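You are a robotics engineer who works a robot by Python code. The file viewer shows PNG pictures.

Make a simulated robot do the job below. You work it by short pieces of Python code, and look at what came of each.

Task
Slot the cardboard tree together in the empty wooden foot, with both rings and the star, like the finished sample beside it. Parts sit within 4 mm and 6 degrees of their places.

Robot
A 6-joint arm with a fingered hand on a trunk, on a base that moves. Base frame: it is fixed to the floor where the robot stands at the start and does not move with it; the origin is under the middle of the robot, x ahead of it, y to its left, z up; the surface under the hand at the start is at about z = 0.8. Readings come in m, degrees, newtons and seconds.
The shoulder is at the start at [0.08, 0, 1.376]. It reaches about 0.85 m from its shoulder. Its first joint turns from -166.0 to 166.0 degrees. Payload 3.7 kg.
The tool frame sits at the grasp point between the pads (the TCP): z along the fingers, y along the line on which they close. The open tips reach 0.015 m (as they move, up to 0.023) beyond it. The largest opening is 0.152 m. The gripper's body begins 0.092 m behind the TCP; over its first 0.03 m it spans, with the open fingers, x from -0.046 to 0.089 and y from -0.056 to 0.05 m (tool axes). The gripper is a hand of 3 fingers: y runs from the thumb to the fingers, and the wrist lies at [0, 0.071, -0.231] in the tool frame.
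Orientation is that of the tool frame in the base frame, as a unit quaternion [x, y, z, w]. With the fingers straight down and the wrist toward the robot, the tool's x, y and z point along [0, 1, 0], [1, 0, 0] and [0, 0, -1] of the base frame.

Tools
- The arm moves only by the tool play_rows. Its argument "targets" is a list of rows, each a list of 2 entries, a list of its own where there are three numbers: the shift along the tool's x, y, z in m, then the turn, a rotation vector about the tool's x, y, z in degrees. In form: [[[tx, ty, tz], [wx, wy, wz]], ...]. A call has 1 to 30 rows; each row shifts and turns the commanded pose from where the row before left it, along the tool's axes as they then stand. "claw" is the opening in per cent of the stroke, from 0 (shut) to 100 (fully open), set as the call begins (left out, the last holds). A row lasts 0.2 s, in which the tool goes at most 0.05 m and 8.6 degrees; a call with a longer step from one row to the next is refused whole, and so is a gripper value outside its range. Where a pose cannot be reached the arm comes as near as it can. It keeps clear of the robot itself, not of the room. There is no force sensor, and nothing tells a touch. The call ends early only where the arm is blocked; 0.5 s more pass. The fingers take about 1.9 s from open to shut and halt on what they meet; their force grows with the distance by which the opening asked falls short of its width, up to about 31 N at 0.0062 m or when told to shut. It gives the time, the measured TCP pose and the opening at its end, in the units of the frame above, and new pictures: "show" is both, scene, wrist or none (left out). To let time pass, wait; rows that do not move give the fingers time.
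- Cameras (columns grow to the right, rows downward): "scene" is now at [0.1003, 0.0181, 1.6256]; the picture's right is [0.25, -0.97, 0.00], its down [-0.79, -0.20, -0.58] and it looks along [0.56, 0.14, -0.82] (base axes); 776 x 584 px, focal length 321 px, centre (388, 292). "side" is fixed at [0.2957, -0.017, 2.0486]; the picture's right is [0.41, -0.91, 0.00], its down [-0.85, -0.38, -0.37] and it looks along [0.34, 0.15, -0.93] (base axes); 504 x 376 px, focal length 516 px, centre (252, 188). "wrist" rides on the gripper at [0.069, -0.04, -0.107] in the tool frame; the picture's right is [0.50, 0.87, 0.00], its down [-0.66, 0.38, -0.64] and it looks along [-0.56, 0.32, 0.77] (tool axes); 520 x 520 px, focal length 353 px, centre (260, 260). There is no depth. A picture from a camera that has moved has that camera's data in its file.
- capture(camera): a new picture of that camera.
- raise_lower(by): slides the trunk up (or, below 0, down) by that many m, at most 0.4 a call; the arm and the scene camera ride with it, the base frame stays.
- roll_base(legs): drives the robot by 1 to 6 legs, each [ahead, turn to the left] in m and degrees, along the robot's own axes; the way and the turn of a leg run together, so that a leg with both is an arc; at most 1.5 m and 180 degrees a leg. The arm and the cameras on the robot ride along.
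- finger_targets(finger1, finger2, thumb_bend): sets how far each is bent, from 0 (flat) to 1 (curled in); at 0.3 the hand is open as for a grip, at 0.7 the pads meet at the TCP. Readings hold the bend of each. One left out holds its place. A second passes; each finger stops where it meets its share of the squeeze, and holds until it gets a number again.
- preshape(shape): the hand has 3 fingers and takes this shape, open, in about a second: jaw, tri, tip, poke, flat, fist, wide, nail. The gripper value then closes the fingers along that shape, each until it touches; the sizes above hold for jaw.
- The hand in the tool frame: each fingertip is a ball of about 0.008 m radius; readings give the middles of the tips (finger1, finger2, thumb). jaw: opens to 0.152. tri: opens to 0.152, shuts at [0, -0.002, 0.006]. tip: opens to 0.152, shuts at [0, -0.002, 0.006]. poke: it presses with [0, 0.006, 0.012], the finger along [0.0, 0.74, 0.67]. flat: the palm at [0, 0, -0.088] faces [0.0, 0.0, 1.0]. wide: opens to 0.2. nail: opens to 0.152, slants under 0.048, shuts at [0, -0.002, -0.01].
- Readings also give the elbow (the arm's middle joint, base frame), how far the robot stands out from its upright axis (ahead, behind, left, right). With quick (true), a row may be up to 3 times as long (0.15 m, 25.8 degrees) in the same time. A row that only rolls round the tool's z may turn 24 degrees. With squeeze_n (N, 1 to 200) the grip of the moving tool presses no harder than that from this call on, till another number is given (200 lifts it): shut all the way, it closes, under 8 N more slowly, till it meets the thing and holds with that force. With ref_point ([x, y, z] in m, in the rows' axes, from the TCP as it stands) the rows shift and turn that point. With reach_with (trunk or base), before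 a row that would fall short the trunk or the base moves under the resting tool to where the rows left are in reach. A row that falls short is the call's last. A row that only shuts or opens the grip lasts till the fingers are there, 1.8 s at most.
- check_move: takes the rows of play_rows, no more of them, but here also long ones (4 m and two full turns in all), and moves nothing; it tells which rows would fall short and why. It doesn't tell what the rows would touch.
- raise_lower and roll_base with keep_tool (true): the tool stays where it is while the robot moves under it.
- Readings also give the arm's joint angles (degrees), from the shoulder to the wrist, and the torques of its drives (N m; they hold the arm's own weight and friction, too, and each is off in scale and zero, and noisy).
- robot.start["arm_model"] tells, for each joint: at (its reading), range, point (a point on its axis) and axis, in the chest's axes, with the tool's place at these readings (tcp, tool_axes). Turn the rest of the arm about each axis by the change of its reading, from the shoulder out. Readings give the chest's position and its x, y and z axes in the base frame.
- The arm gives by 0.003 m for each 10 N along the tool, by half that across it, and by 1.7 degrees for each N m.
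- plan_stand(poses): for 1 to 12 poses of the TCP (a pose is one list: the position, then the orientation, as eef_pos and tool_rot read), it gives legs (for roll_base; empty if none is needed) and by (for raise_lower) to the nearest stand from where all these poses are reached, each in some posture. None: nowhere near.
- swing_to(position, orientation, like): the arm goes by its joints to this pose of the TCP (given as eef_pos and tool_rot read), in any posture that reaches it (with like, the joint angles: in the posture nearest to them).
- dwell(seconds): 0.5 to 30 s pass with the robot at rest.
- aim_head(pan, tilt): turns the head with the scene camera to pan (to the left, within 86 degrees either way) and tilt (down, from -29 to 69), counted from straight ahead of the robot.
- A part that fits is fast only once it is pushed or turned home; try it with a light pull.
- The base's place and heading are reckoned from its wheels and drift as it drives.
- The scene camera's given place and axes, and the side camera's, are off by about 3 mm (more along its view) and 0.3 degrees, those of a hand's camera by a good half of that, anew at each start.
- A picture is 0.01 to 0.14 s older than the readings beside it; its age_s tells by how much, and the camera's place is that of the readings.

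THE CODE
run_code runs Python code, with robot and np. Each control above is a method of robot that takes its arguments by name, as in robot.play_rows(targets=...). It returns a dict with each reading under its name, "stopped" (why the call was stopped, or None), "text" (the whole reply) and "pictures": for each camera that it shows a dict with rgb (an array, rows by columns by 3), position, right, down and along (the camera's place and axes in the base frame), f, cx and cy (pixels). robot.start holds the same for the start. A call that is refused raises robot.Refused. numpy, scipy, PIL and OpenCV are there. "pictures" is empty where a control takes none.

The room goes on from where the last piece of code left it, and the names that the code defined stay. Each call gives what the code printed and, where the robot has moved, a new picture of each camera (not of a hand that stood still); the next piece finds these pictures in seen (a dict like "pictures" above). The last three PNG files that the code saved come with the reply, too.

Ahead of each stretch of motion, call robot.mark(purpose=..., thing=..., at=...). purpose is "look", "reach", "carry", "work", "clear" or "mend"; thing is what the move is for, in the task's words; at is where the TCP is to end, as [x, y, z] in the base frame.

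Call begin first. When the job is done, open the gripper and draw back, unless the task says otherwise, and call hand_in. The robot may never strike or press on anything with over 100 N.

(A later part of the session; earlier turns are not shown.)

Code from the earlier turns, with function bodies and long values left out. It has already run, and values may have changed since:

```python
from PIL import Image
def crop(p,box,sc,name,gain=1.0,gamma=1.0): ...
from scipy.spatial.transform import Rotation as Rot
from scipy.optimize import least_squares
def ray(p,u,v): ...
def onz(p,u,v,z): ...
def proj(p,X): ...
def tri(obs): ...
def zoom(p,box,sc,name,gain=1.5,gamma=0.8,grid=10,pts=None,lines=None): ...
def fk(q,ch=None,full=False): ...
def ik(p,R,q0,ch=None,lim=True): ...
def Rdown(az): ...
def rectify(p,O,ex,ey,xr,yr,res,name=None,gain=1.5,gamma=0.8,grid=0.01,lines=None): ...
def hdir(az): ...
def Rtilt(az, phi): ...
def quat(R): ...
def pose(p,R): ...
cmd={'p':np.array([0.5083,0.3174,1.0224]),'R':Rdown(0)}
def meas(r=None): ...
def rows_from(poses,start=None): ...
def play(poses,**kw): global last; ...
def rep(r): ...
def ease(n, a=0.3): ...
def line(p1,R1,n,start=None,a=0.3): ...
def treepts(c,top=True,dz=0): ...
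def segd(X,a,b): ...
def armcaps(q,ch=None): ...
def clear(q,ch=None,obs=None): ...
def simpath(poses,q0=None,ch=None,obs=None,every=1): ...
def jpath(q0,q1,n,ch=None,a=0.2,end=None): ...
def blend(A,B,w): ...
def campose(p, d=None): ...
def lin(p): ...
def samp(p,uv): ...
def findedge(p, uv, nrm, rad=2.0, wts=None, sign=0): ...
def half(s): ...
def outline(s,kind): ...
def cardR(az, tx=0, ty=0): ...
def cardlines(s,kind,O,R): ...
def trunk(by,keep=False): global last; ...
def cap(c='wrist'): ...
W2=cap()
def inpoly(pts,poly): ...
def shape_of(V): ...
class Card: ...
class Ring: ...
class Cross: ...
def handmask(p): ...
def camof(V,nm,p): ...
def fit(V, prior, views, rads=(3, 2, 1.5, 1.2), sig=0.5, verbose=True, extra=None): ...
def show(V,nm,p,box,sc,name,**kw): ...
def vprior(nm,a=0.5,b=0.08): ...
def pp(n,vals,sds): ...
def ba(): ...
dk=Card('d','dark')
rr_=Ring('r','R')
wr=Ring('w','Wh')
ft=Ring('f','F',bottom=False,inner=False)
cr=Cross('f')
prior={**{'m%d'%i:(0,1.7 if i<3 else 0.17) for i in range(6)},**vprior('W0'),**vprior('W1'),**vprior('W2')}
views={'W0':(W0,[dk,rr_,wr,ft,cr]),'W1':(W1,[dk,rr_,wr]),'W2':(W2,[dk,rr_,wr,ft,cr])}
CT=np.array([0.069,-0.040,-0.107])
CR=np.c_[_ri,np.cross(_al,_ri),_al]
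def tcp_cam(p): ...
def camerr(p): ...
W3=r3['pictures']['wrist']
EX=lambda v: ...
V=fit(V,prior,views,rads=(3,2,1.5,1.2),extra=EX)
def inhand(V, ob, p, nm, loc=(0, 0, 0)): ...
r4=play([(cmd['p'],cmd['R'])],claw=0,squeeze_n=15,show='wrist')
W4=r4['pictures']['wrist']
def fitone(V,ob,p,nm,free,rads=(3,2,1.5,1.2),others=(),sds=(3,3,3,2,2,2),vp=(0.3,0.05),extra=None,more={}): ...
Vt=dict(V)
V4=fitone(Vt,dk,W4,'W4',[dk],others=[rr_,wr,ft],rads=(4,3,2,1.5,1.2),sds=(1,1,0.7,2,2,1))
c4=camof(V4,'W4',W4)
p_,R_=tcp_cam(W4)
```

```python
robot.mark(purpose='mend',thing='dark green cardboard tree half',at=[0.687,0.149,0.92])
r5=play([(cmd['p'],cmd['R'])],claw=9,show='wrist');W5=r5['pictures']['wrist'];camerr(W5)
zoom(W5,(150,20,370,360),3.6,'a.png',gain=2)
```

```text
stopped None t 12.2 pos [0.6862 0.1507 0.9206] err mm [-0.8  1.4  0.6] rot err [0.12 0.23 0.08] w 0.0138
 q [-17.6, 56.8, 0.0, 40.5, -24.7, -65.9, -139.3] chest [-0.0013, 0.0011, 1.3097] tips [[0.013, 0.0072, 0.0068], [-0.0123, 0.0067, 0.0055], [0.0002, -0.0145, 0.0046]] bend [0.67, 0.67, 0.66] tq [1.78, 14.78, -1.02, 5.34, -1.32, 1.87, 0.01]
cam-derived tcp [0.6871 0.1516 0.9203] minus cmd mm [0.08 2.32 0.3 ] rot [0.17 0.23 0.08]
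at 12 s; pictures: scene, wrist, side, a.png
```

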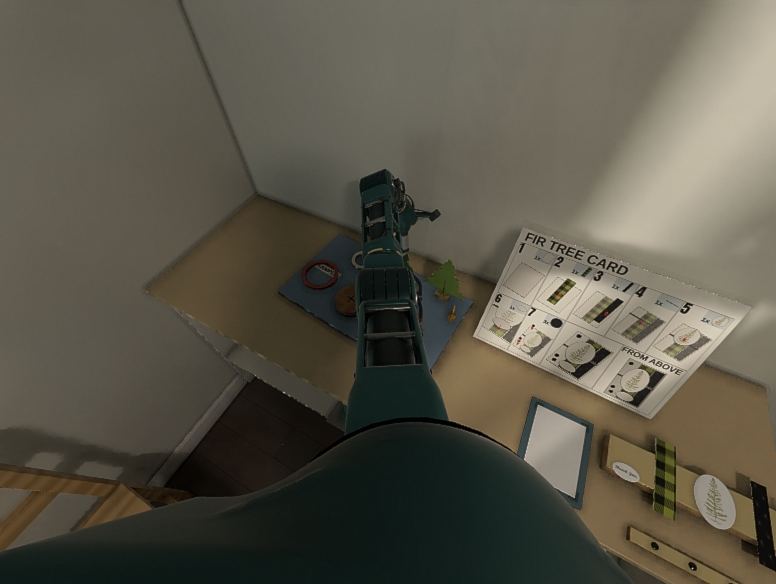

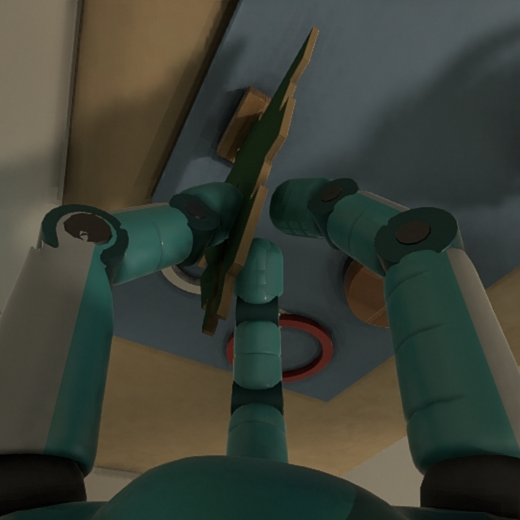

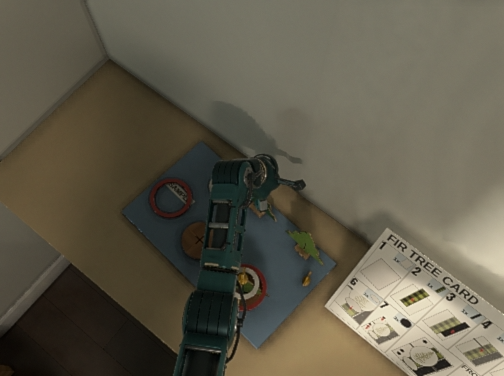

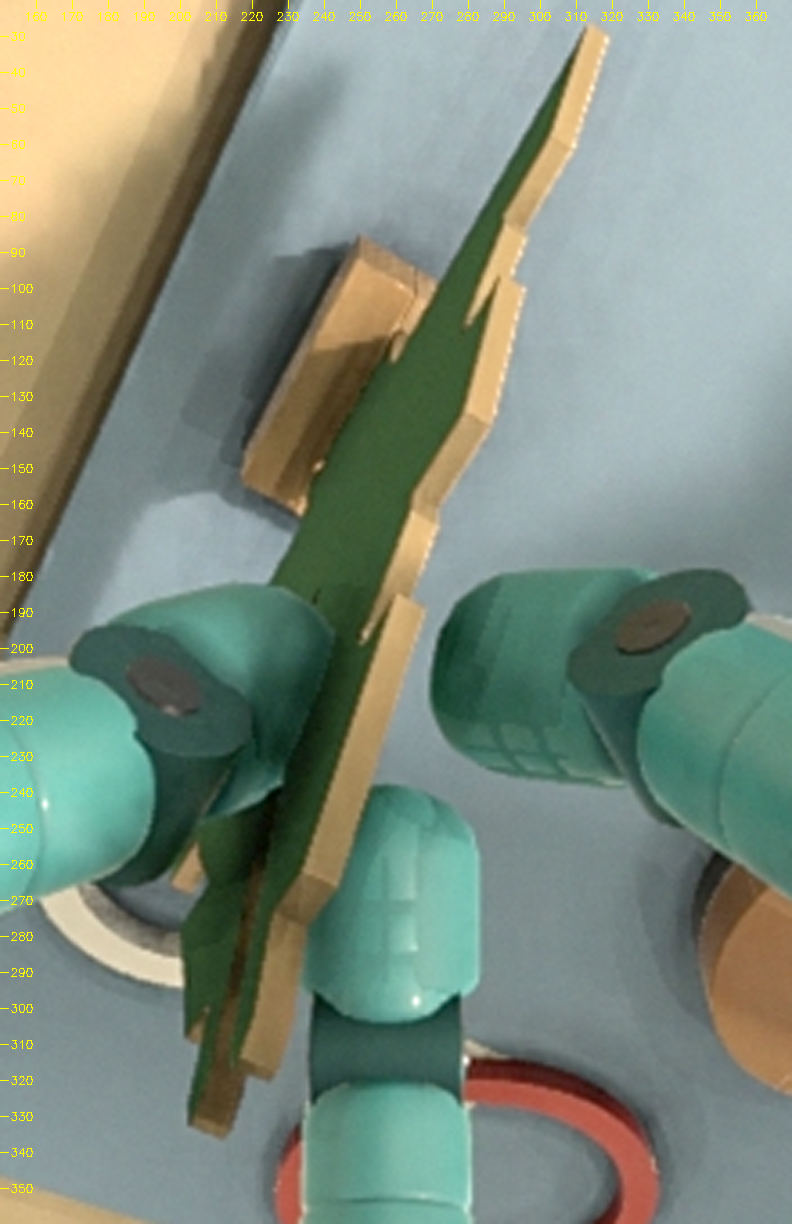

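```python
def setpose(V,n,O,R):
    V=dict(V);e=Rot.from_matrix(R).as_euler('ZXY',degrees=True)
    V.update({n+'x':O[0]*1000,n+'y':O[1]*1000,n+'z':O[2]*1000,n+'az':e[0],n+'tx':e[1],n+'ty':e[2]});return V
def cardpt(V,ob,loc): O,R=ob.pose(V);return O+R@np.array(loc)/1000
def pnp(V,ob,p,nm,corr,sds=(3,3,3,3,5,3)):
    ks=[ob.n+k for k in['x','y','z','az','tx','ty']];x0=np.array([V[k] for k in ks]);cam=camof(V,nm,p)
    def f(x):
        VV=dict(V);VV.update(zip(ks,x));return np.r_[np.concatenate([proj(cam,cardpt(VV,ob,l))-uv for l,uv in corr]),(x-x0)/sds]
    s=least_squares(f,x0);VV=dict(V);VV.update(zip(ks,s.x));print('pnp',s.x,np.round(s.fun[:-6],1));return VV
corr=[((-62.1,-1.5,0),(313,27)),((-62.1,1.5,0),(319,30.5)),((-41,1.5,42.2),(295.5,100)),((-22.8,1.5,84.2),(267,187.5)),((-22.8,-1.5,84.2),(259.5,185)),((-10.85,-1.5,110.2),(234,263)),((3.8,-1.5,124.2),(202.3,332.3)),((3.8,1.5,124.2),(212,336)),((-3.8,1.5,124.2),(225,320))]
V5=pnp(V4,dk,W5,'W5',corr)
V5=fitone(V5,dk,W5,'W5',[dk],others=[rr_,wr,ft],rads=(2,1.5,1.2),sds=(1,1,0.7,2,2,1),vp=(0.5,0.3))
print(inhand(V5,dk,W5,'W5',(0,0,0.070)),[V5['W5_%d'%i] for i in range(6)])
show(V5,'W5',W5,(150,20,370,360),3.6,'a.png',gain=2)
ims=[rectify(camof(v,n,w),[0.692,0.1495,0.826],hdir(70.6),hdir(160.6),(-0.03,0.03),(-0.03,0.03),0.00012,gain=2.5) for v,n,w in[(V,'W2',W2),(V,'W3',W3),(V5,'W5',W5)]]
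Image.fromarray(np.hstack(ims)).save('b.png')
zoom(W5,(160,160,300,350),7,'c.png',gain=3)
```

```text
pnp [693.2406 148.7512 844.3754  70.8343   3.3815  -0.4204] [ 0.1 -0.5 -0.2  0.2 -0.1  0.2  0.7  1.5 -0.1 -0.6 -0.9 -0.8 -0.2 -0.1  0.4  0.3  0.2 -0.1]
W5/d n604 0.15 | W5/r n173 0.13 | W5/w n51 0.10 | W5/f n48 0.27
dx 693.05(0.18), dy 149.06(0.27), dz 843.64(0.32), daz 70.64(0.06), dtx 3.08(0.06), dty 0.06(0.15)
(array([ 0.0007, -0.0105,  0.0071]), array([[-1.    , -0.0038, -0.0039],
       [-0.0036,  0.9988, -0.0495],
       [ 0.0041, -0.0495, -0.9988]])) [np.float64(0.21773202340671624), np.float64(0.36730834387122313), np.float64(-0.08599942659281315), np.float64(-0.06292217143389131), np.float64(-0.06933976434300236), np.float64(-0.01299373871973313)]
at 12 s; pictures: a.png, b.png, c.png
```

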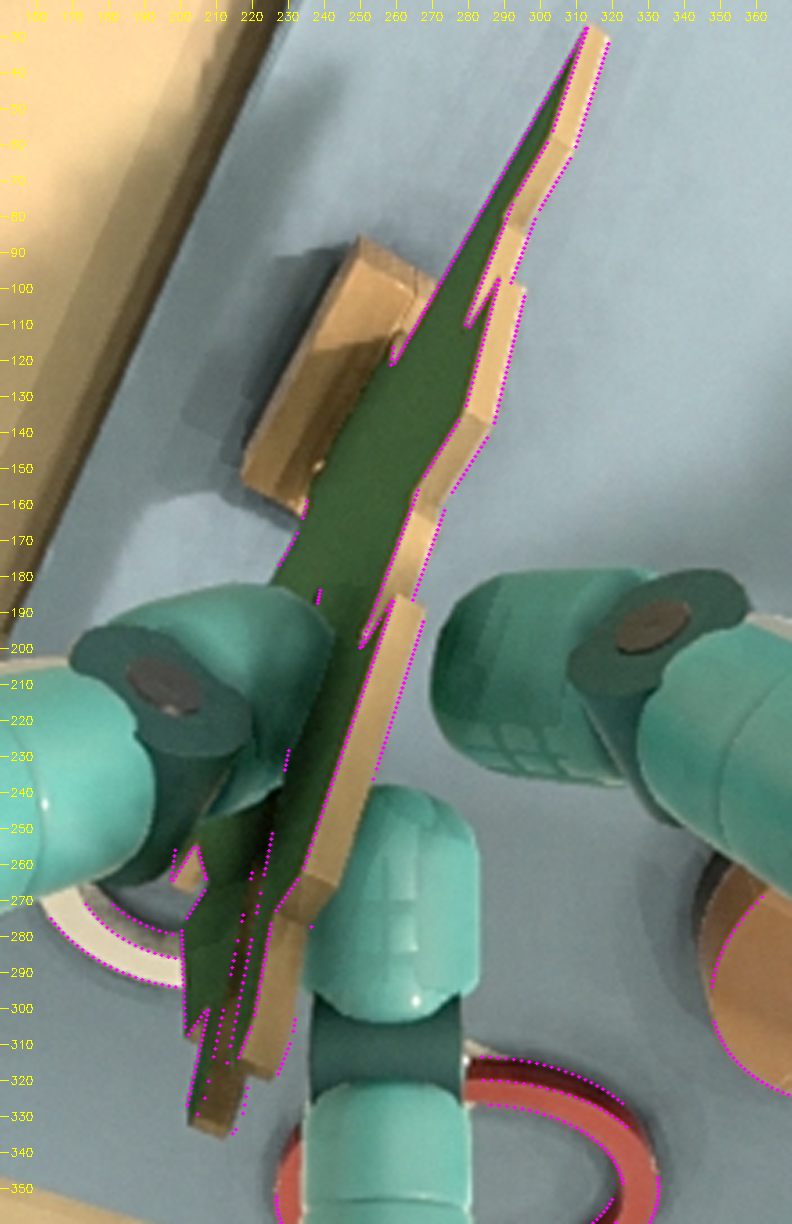

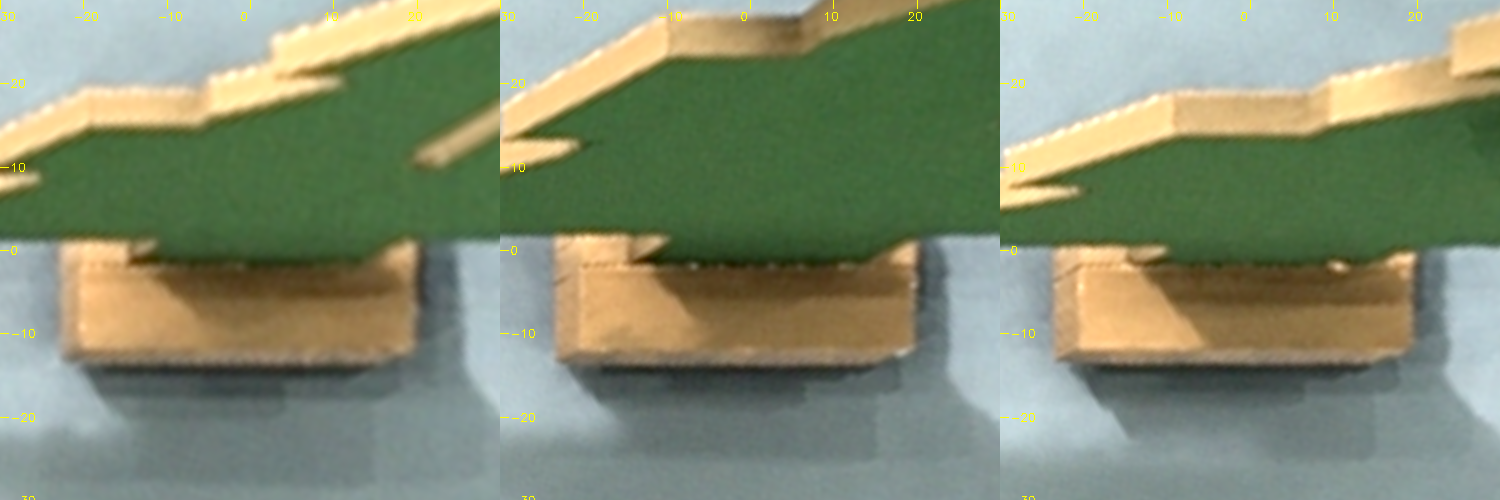

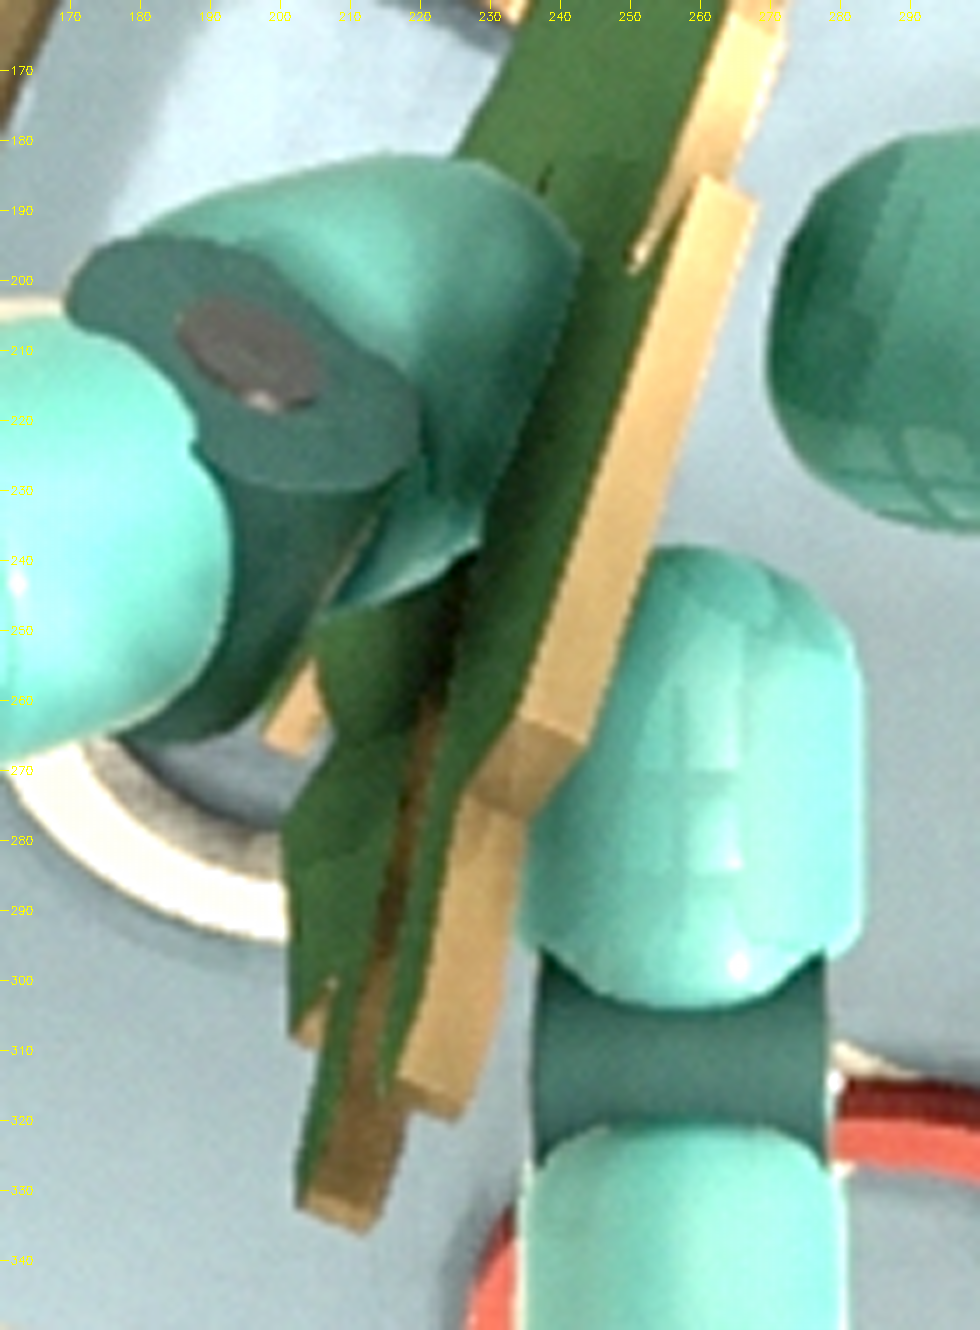

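```python
robot.mark(purpose='mend',thing='dark green cardboard tree half',at=[0.687,0.149,0.912])
r6=play(line(cmd['p']+[0,0,-0.008],cmd['R'],4),show='wrist');W6=r6['pictures']['wrist'];camerr(W6)
zoom(W6,(150,20,370,380),3.6,'a.png',gain=2)
```

```text
stopped None t 13.5 pos [0.6876 0.1507 0.9191] err mm [0.6 1.4 7.1] rot err [ 0.2  -0.28 -0.02] w 0.0136
 q [-17.7, 56.8, 0.0, 39.7, -25.1, -64.8, -138.7] chest [-0.0036, 0.0002, 1.3105] tips [[0.013, 0.0072, 0.0068], [-0.0123, 0.0067, 0.0055], [-0.0004, -0.0132, 0.006]] bend [0.67, 0.67, 0.66] tq [1.81, 10.69, -0.61, 3.52, -0.79, 1.07, 0.03]
cam-derived tcp [0.6884 0.1526 0.918 ] minus cmd mm [1.4  3.29 5.97] rot [ 0.2  -0.4  -0.03]
at 14 s; pictures: scene, wrist, side, a.png
```

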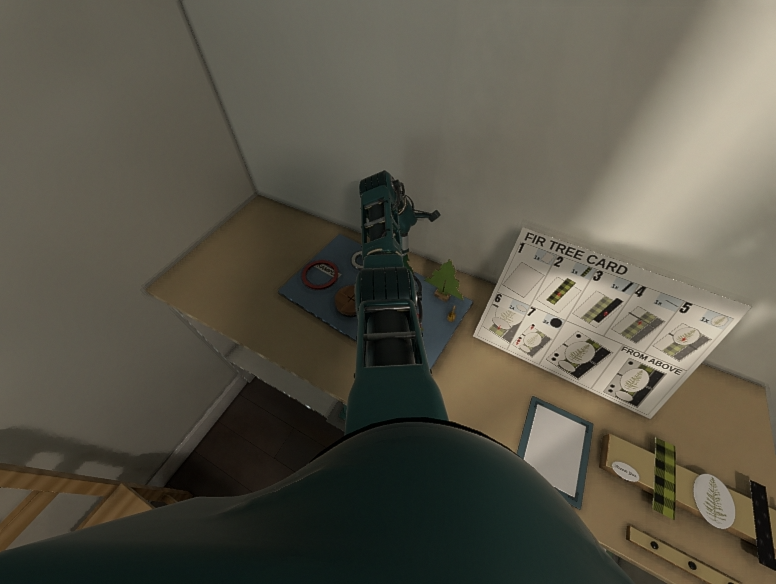

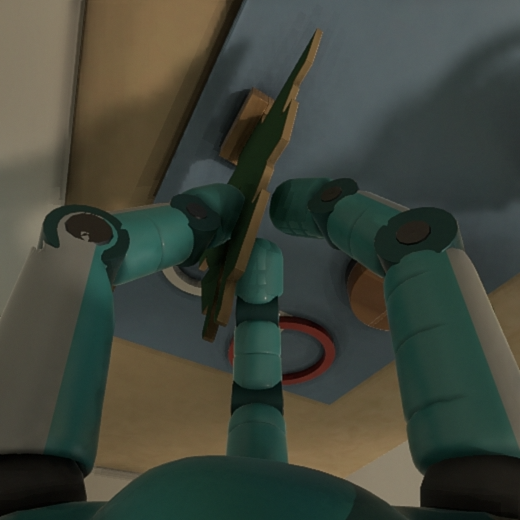

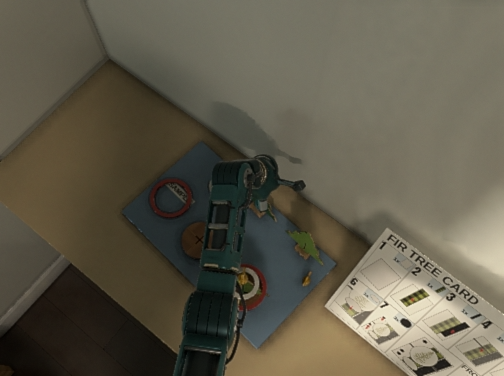

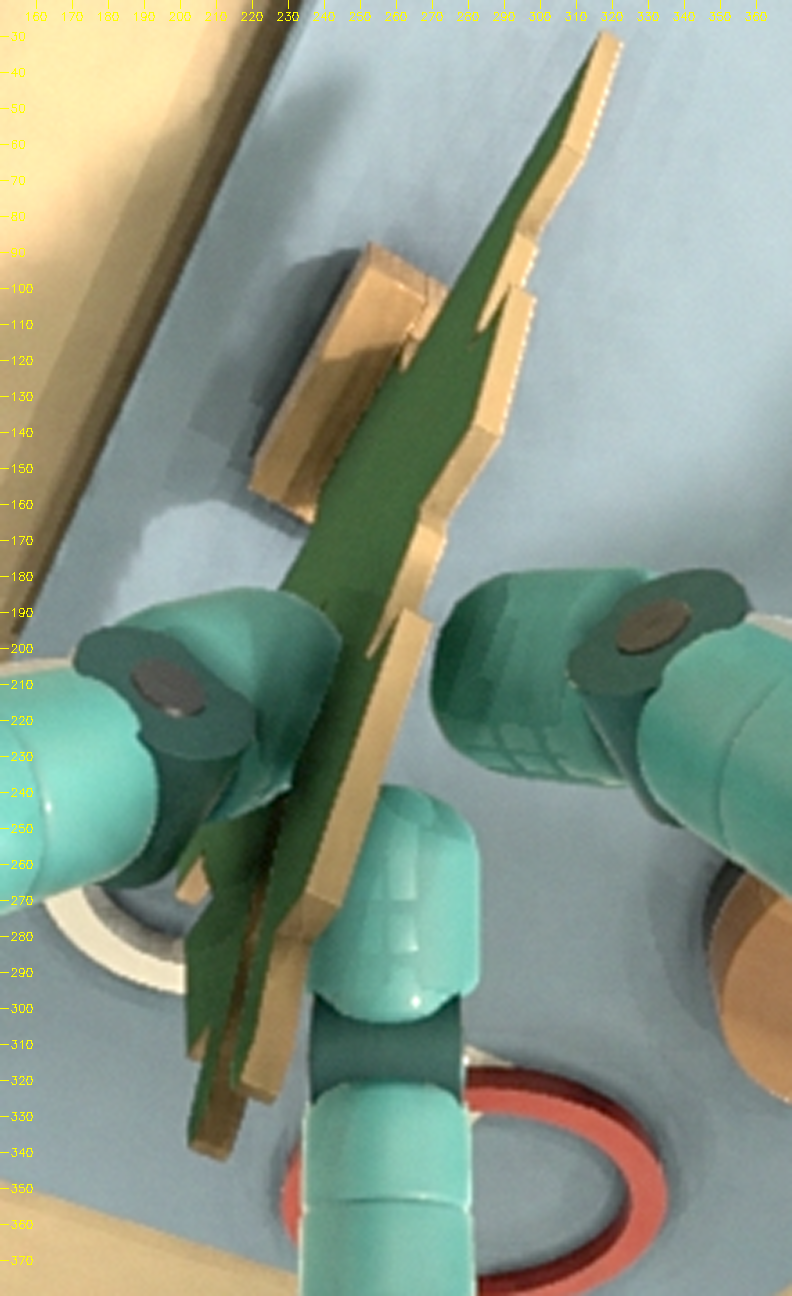

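```python
Vt=dict(V5);Vt['dtx']=3.9;Vt['dz']=842.5
V6=fitone(Vt,dk,W6,'W6',[dk],others=[rr_,wr,ft],rads=(4,3,2,1.5,1.2),sds=(1,1,1,2,2,1),vp=(0.5,0.3))
print(inhand(V6,dk,W6,'W6',(0,0,0.070)))
Vt=dict(V5);Vt['dtx']=3.5;Vt['dz']=843
V5=fitone(Vt,dk,W5,'W5',[dk],others=[rr_,wr,ft],rads=(3,2,1.5,1.2),sds=(1,1,1,2,2,1),vp=(0.5,0.3))
print(inhand(V5,dk,W5,'W5',(0,0,0.070)))
a=[]
for v,n,w in[(V4,'W4',W4),(V5,'W5',W5),(V6,'W6',W6)]:
    zoom(camof(v,n,w),(170,170,290,350),5,'t.png',gain=3,lines=cardlines(shape_of(v),'dark',*dk.pose(v)));a.append(np.array(Image.open('t.png')))
Image.fromarray(np.hstack(a)).save('a.png')
```

```text
W6/d n614 0.15 | W6/r n178 0.12 | W6/w n56 0.10 | W6/f n47 0.27
dx 693.18(0.18), dy 149.45(0.27), dz 843.16(0.32), daz 70.66(0.06), dtx 3.12(0.06), dty 0.15(0.14)
(array([ 0.0007, -0.0097,  0.0053]), array([[-1.    , -0.0042, -0.0089],
       [-0.0037,  0.9983, -0.0585],
       [ 0.0092, -0.0584, -0.9982]]))
W5/d n606 0.15 | W5/r n174 0.12 | W5/w n51 0.11 | W5/f n48 0.28
dx 693.01(0.18), dy 149.22(0.27), dz 843.29(0.34), daz 70.64(0.06), dtx 3.07(0.06), dty 0.09(0.15)
(array([ 0.0006, -0.0104,  0.0073]), array([[-1.    , -0.004 , -0.0049],
       [-0.0037,  0.9988, -0.0491],
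       [ 0.0051, -0.0491, -0.9988]]))
at 14 s; pictures: t.png, a.png
```

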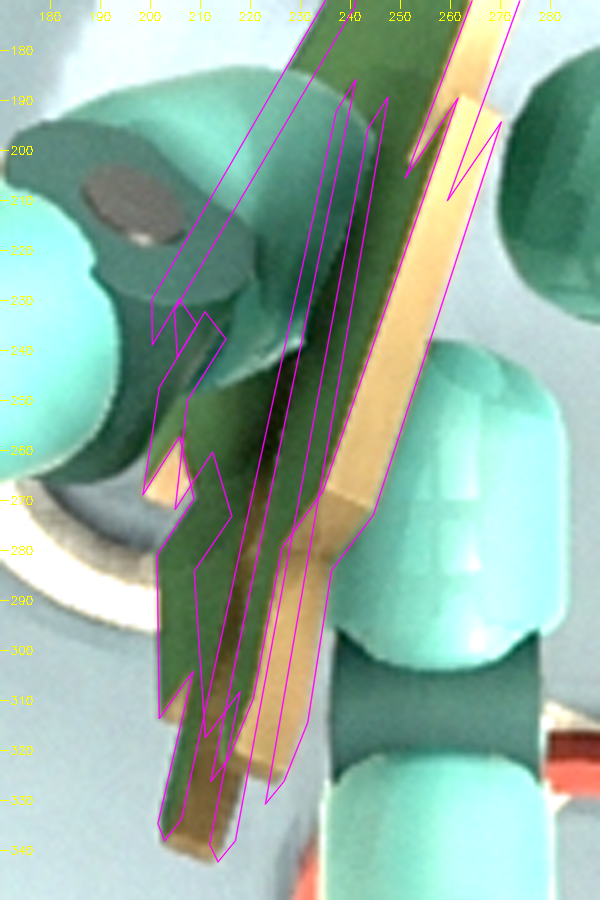

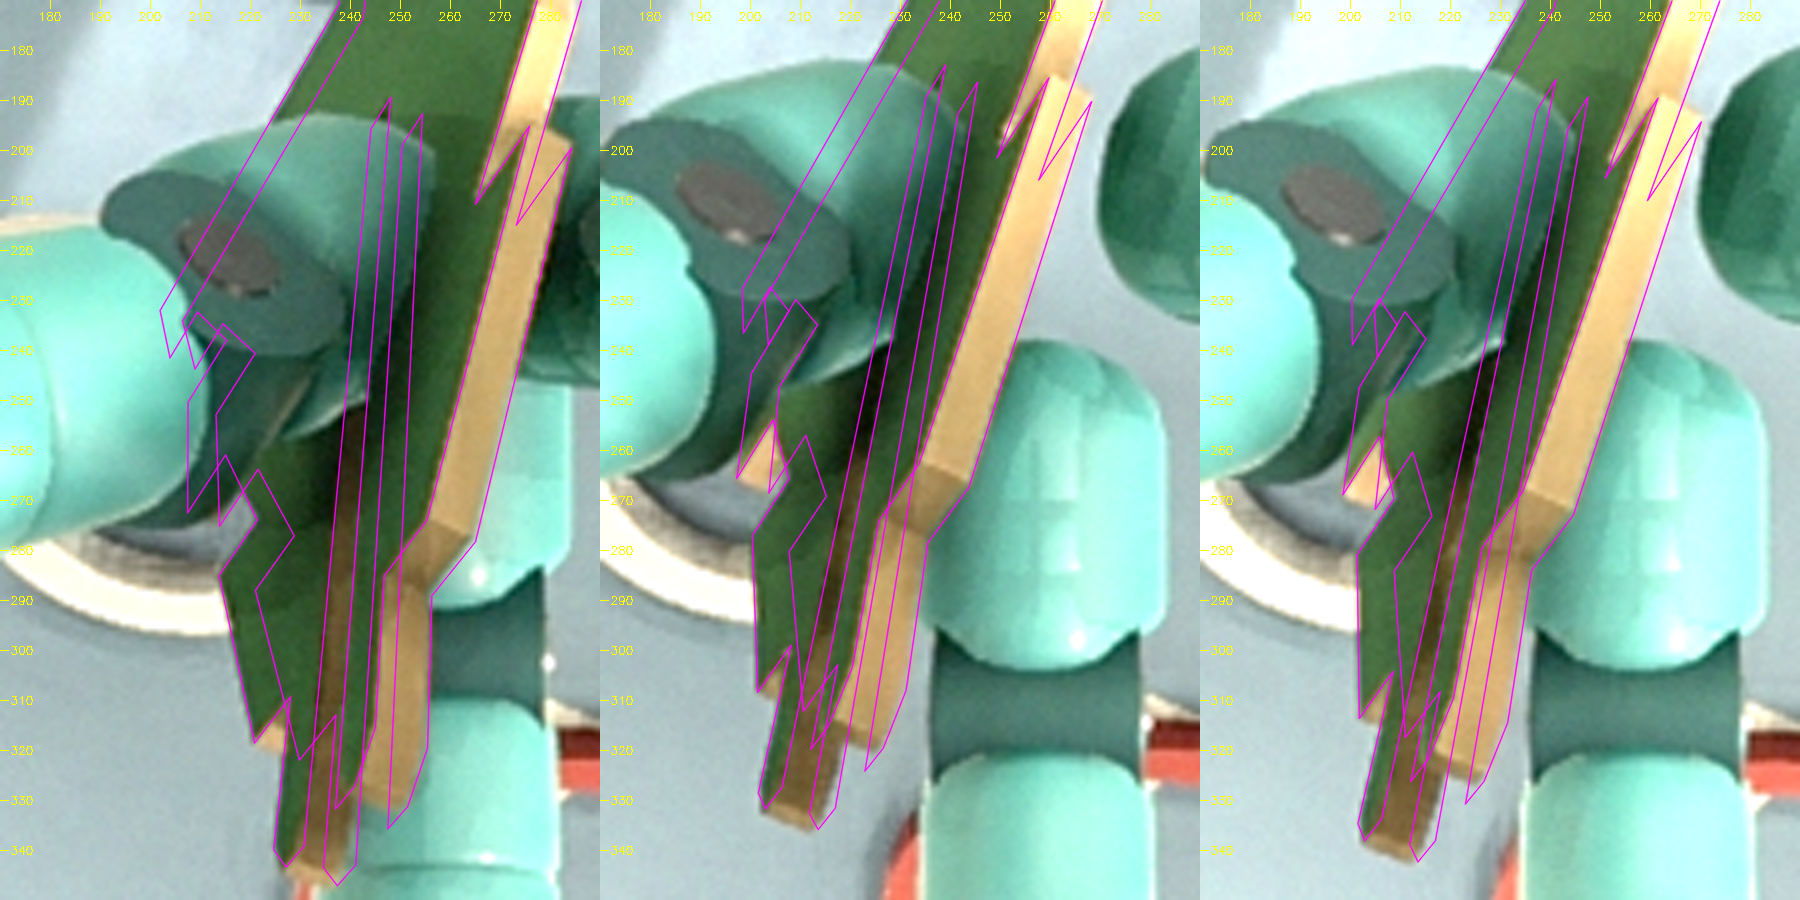

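```python
robot.mark(purpose='mend',thing='dark green cardboard tree half',at=[0.688,0.149,0.932])
r7=play(line(cmd['p']+[0,0,0.020]+hdir(-19.4)*0.0005,cmd['R'],5),show='wrist');W7=r7['pictures']['wrist'];camerr(W7)
V7=fitone(V6,dk,W7,'W7',[dk],others=[rr_,wr,ft],rads=(4,3,2,1.5,1.2),sds=(1,1,3,2,2,1),vp=(0.5,0.3))
print(inhand(V7,dk,W7,'W7',(0,0,0.070)))
show(V7,'W7',W7,(150,20,370,380),3.6,'a.png',gain=2)
```

```text
stopped None t 15.1 pos [0.6893 0.1488 0.9323] err mm [ 1.8 -0.3  0.3] rot err [ 0.16 -0.03  0.08] w 0.0139
 q [-17.6, 56.7, 0.0, 43.1, -24.5, -67.9, -140.3] chest [-0.0002, 0.0001, 1.3099] tips [[0.013, 0.0072, 0.0068], [-0.0123, 0.0067, 0.0055], [-0.0005, -0.0161, 0.0065]] bend [0.67, 0.67, 0.66] tq [-0.42, 14.04, -1.06, 4.42, -0.44, 0.52, -0.16]
cam-derived tcp [0.6899 0.1499 0.9309] minus cmd mm [ 2.39  0.81 -1.09] rot [ 0.01  0.01 -0.05]
W7/d n298 0.58 | W7/r n172 0.14 | W7/w n54 0.11 | W7/f n43 0.24
dx 692.68(0.21), dy 148.19(0.34), dz 847.67(0.65), daz 70.63(0.09), dtx 3.33(0.09), dty -0.19(0.24)
(array([ 0.0018, -0.0081,  0.0136]), array([[-1.    , -0.0043,  0.    ],
       [-0.0043,  0.9984, -0.0571],
       [ 0.0002, -0.0571, -0.9984]]))
at 15 s; pictures: scene, wrist, side, a.png
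```

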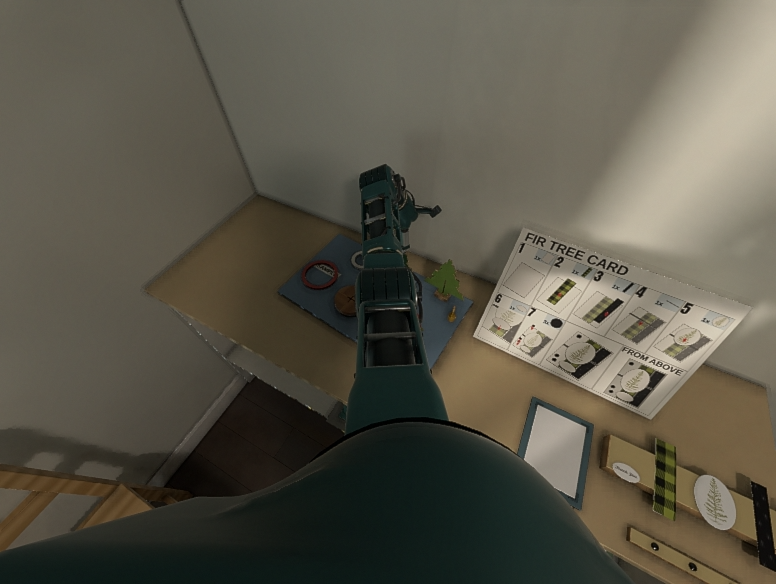

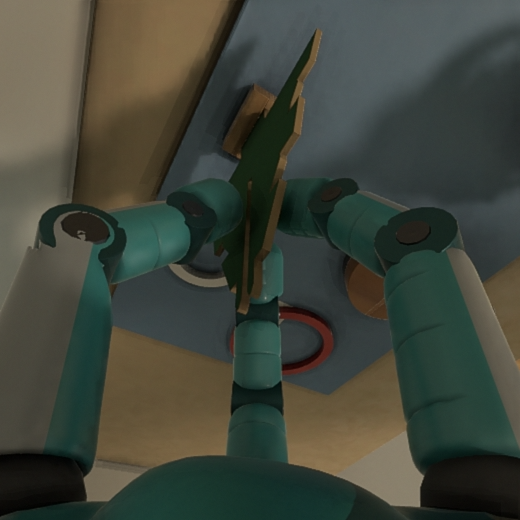

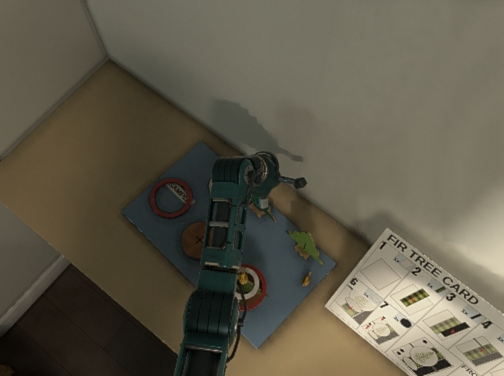

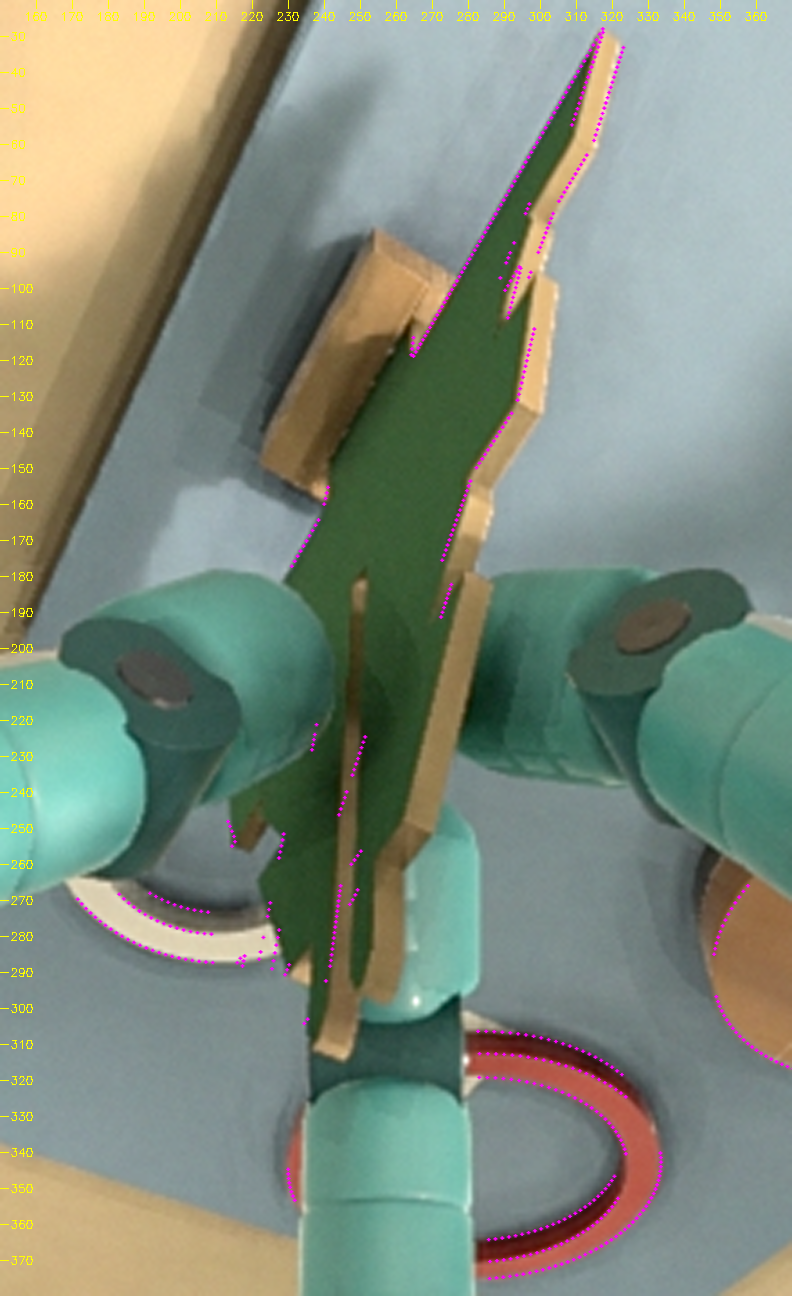

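```python
tgt=np.array([0.6866,0.1493,0.8845])
simpath([(tgt,cmd['R'])])
robot.mark(purpose='mend',thing='dark green cardboard tree half',at=tgt.tolist())
pth=[(cmd['p'],cmd['R'])]+line(tgt,cmd['R'],6)
print(robot.check_move(targets=rows_from(pth))['text'][:100])
r8=play(pth,claw=16,show='wrist');W8=r8['pictures']['wrist'];camerr(W8)
V8=fitone(V,dk,W8,'W8',[dk],others=[rr_,wr,ft],rads=(4,3,2,1.5,1.2),sds=(1,1,1,2,2,1),vp=(0.5,0.15))
print(inhand(V8,dk,W8,'W8',(0,0,0.036)))
show(V8,'W8',W8,(130,20,390,480),2.8,'a.png',gain=2)
```

```text
0 [0.687 0.149 0.884] [ -18.   57.   32.  -27.  -58. -135.] err 0.0 clear obs 0.056 wall 0.049
every row is in reach
fingertips at the last pose, as now bent (base frame): [[0.677, 0.139, 0.878],
stopped None t 17.1 pos [0.6875 0.1486 0.8849] err mm [ 0.9 -0.7  0.4] rot err [ 0.16 -0.03 -0.08] w 0.0243
 q [-17.6, 57.5, 0.0, 31.2, -27.0, -58.0, -134.9] chest [-0.0003, 0.0001, 1.3099] tips [[0.0182, 0.0102, 0.0058], [-0.0182, 0.0101, 0.007], [-0.0001, -0.0209, 0.0055]] bend [0.64, 0.64, 0.63] tq [0.06, 14.79, -0.86, 4.48, -0.57, 0.64, 0.03]
cam-derived tcp [0.6884 0.1503 0.885 ] minus cmd mm [1.76 1.04 0.51] rot [ 0.06  0.11 -0.03]
W8/d n1118 0.22 | W8/r n188 0.14 | W8/w n148 0.16 | W8/f n63 0.40
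dx 691.79(0.13), dy 149.60(0.14), dz 842.10(0.15), daz 70.64(0.05), dtx 0.04(0.05), dty -0.00(0.07)
(array([-0.    , -0.0039,  0.0068]), array([[-1.    , -0.0028, -0.0013],
       [-0.0028,  1.    , -0.    ],
       [ 0.0013, -0.    , -1.    ]]))
at 17 s; pictures: scene, wrist, side, a.png
```

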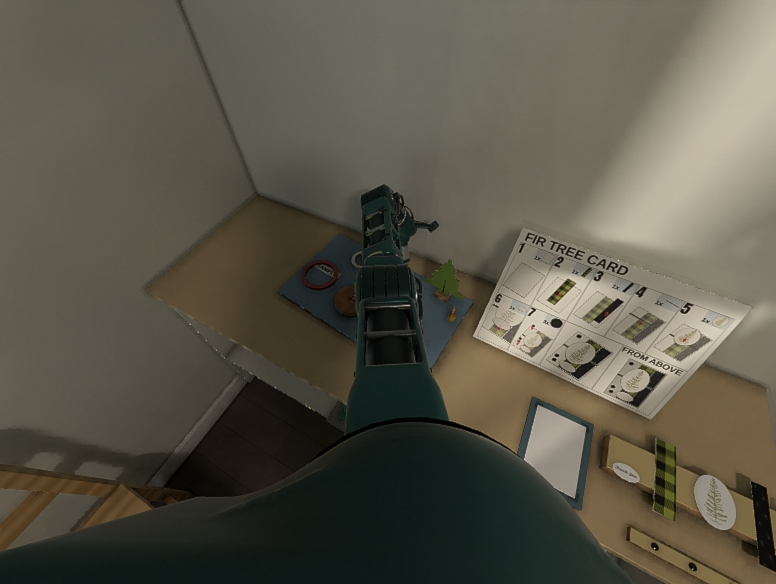

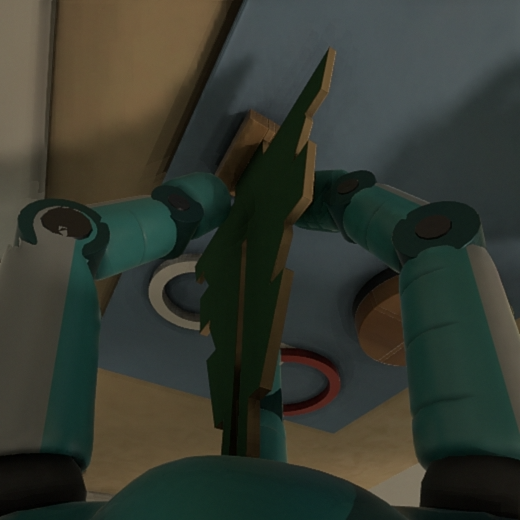

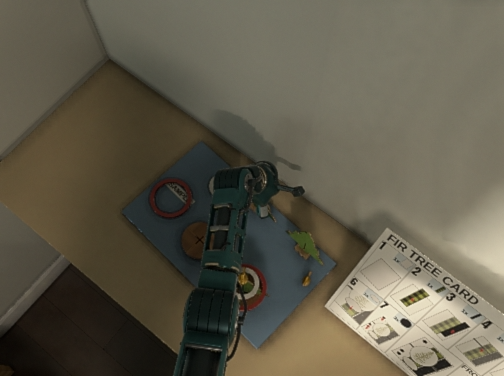

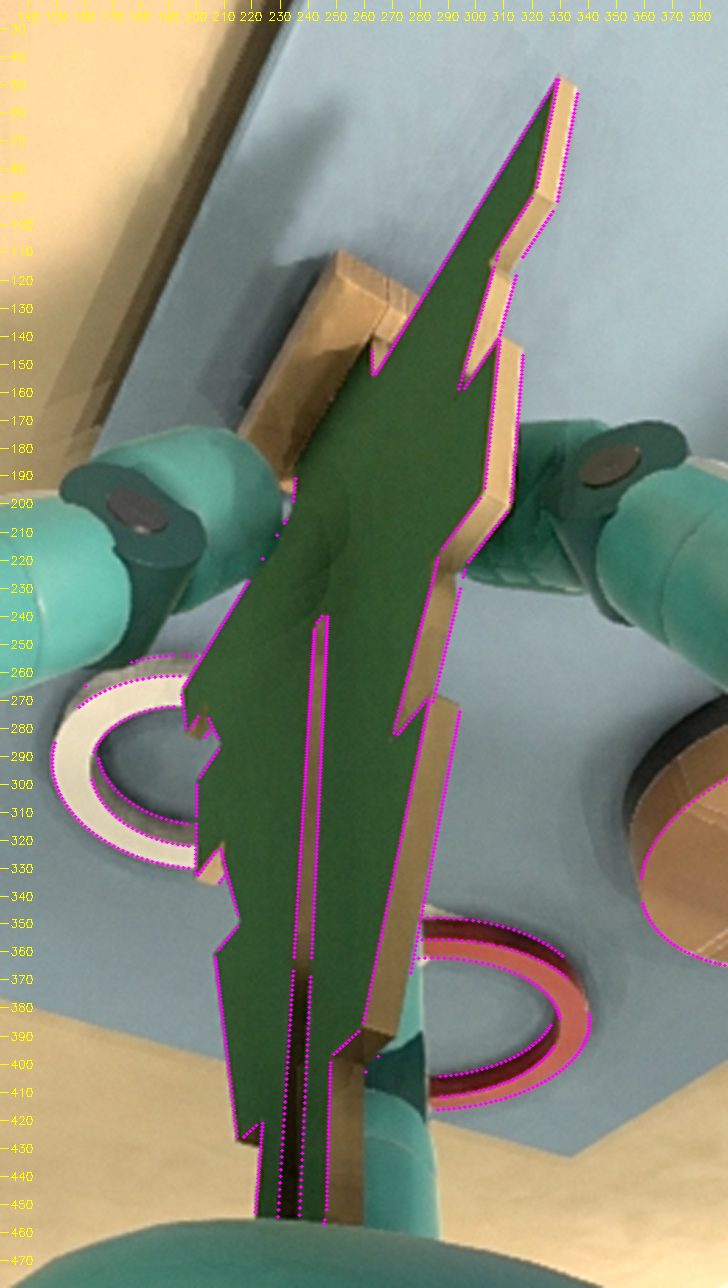

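```python
r9=play([(cmd['p'],cmd['R'])],claw=4.3,squeeze_n=12,show='wrist');W9=r9['pictures']['wrist'];camerr(W9)
V9=fitone(V8,dk,W9,'W9',[dk],others=[rr_,wr,ft],rads=(4,3,2,1.5,1.2),sds=(1,1,1,2,2,1),vp=(0.5,0.15))
print(inhand(V9,dk,W9,'W9',(0,0,0.036)))
show(V9,'W9',W9,(160,20,390,460),3,'a.png',gain=2)
zoom(W9,(180,160,330,300),8,'b.png',gain=3)
```

```text
stopped None t 18.6 pos [0.6874 0.1486 0.8845] err mm [ 0.8 -0.7  0. ] rot err [0.09 0.07 0.08] w 0.0076
 q [-17.7, 57.5, 0.0, 31.3, -27.0, -57.9, -134.9] chest [-0.0003, 0.0001, 1.3099] tips [[0.007, 0.0038, 0.0044], [-0.0065, 0.0042, 0.0043], [0.001, -0.011, 0.0057]] bend [0.71, 0.71, 0.68] tq [-0.66, 15.88, -0.6, 4.65, -0.56, 0.78, -0.04]
cam-derived tcp [0.6883 0.1504 0.8846] minus cmd mm [1.75 1.05 0.12] rot [ 0.07  0.1  -0.01]
W9/d n656 0.74 | W9/r n176 0.11 | W9/w n113 0.13 | W9/f n71 0.46
dx 692.83(0.13), dy 152.73(0.17), dz 840.75(0.21), daz 70.54(0.06), dtx -0.26(0.05), dty -0.84(0.11)
(array([-0.0026, -0.0038,  0.0076]), array([[-0.9999, -0.0049,  0.0122],
       [-0.0048,  1.    ,  0.0049],
       [-0.0122,  0.0048, -0.9999]]))
at 19 s; pictures: scene, wrist, side, a.png, b.png
```

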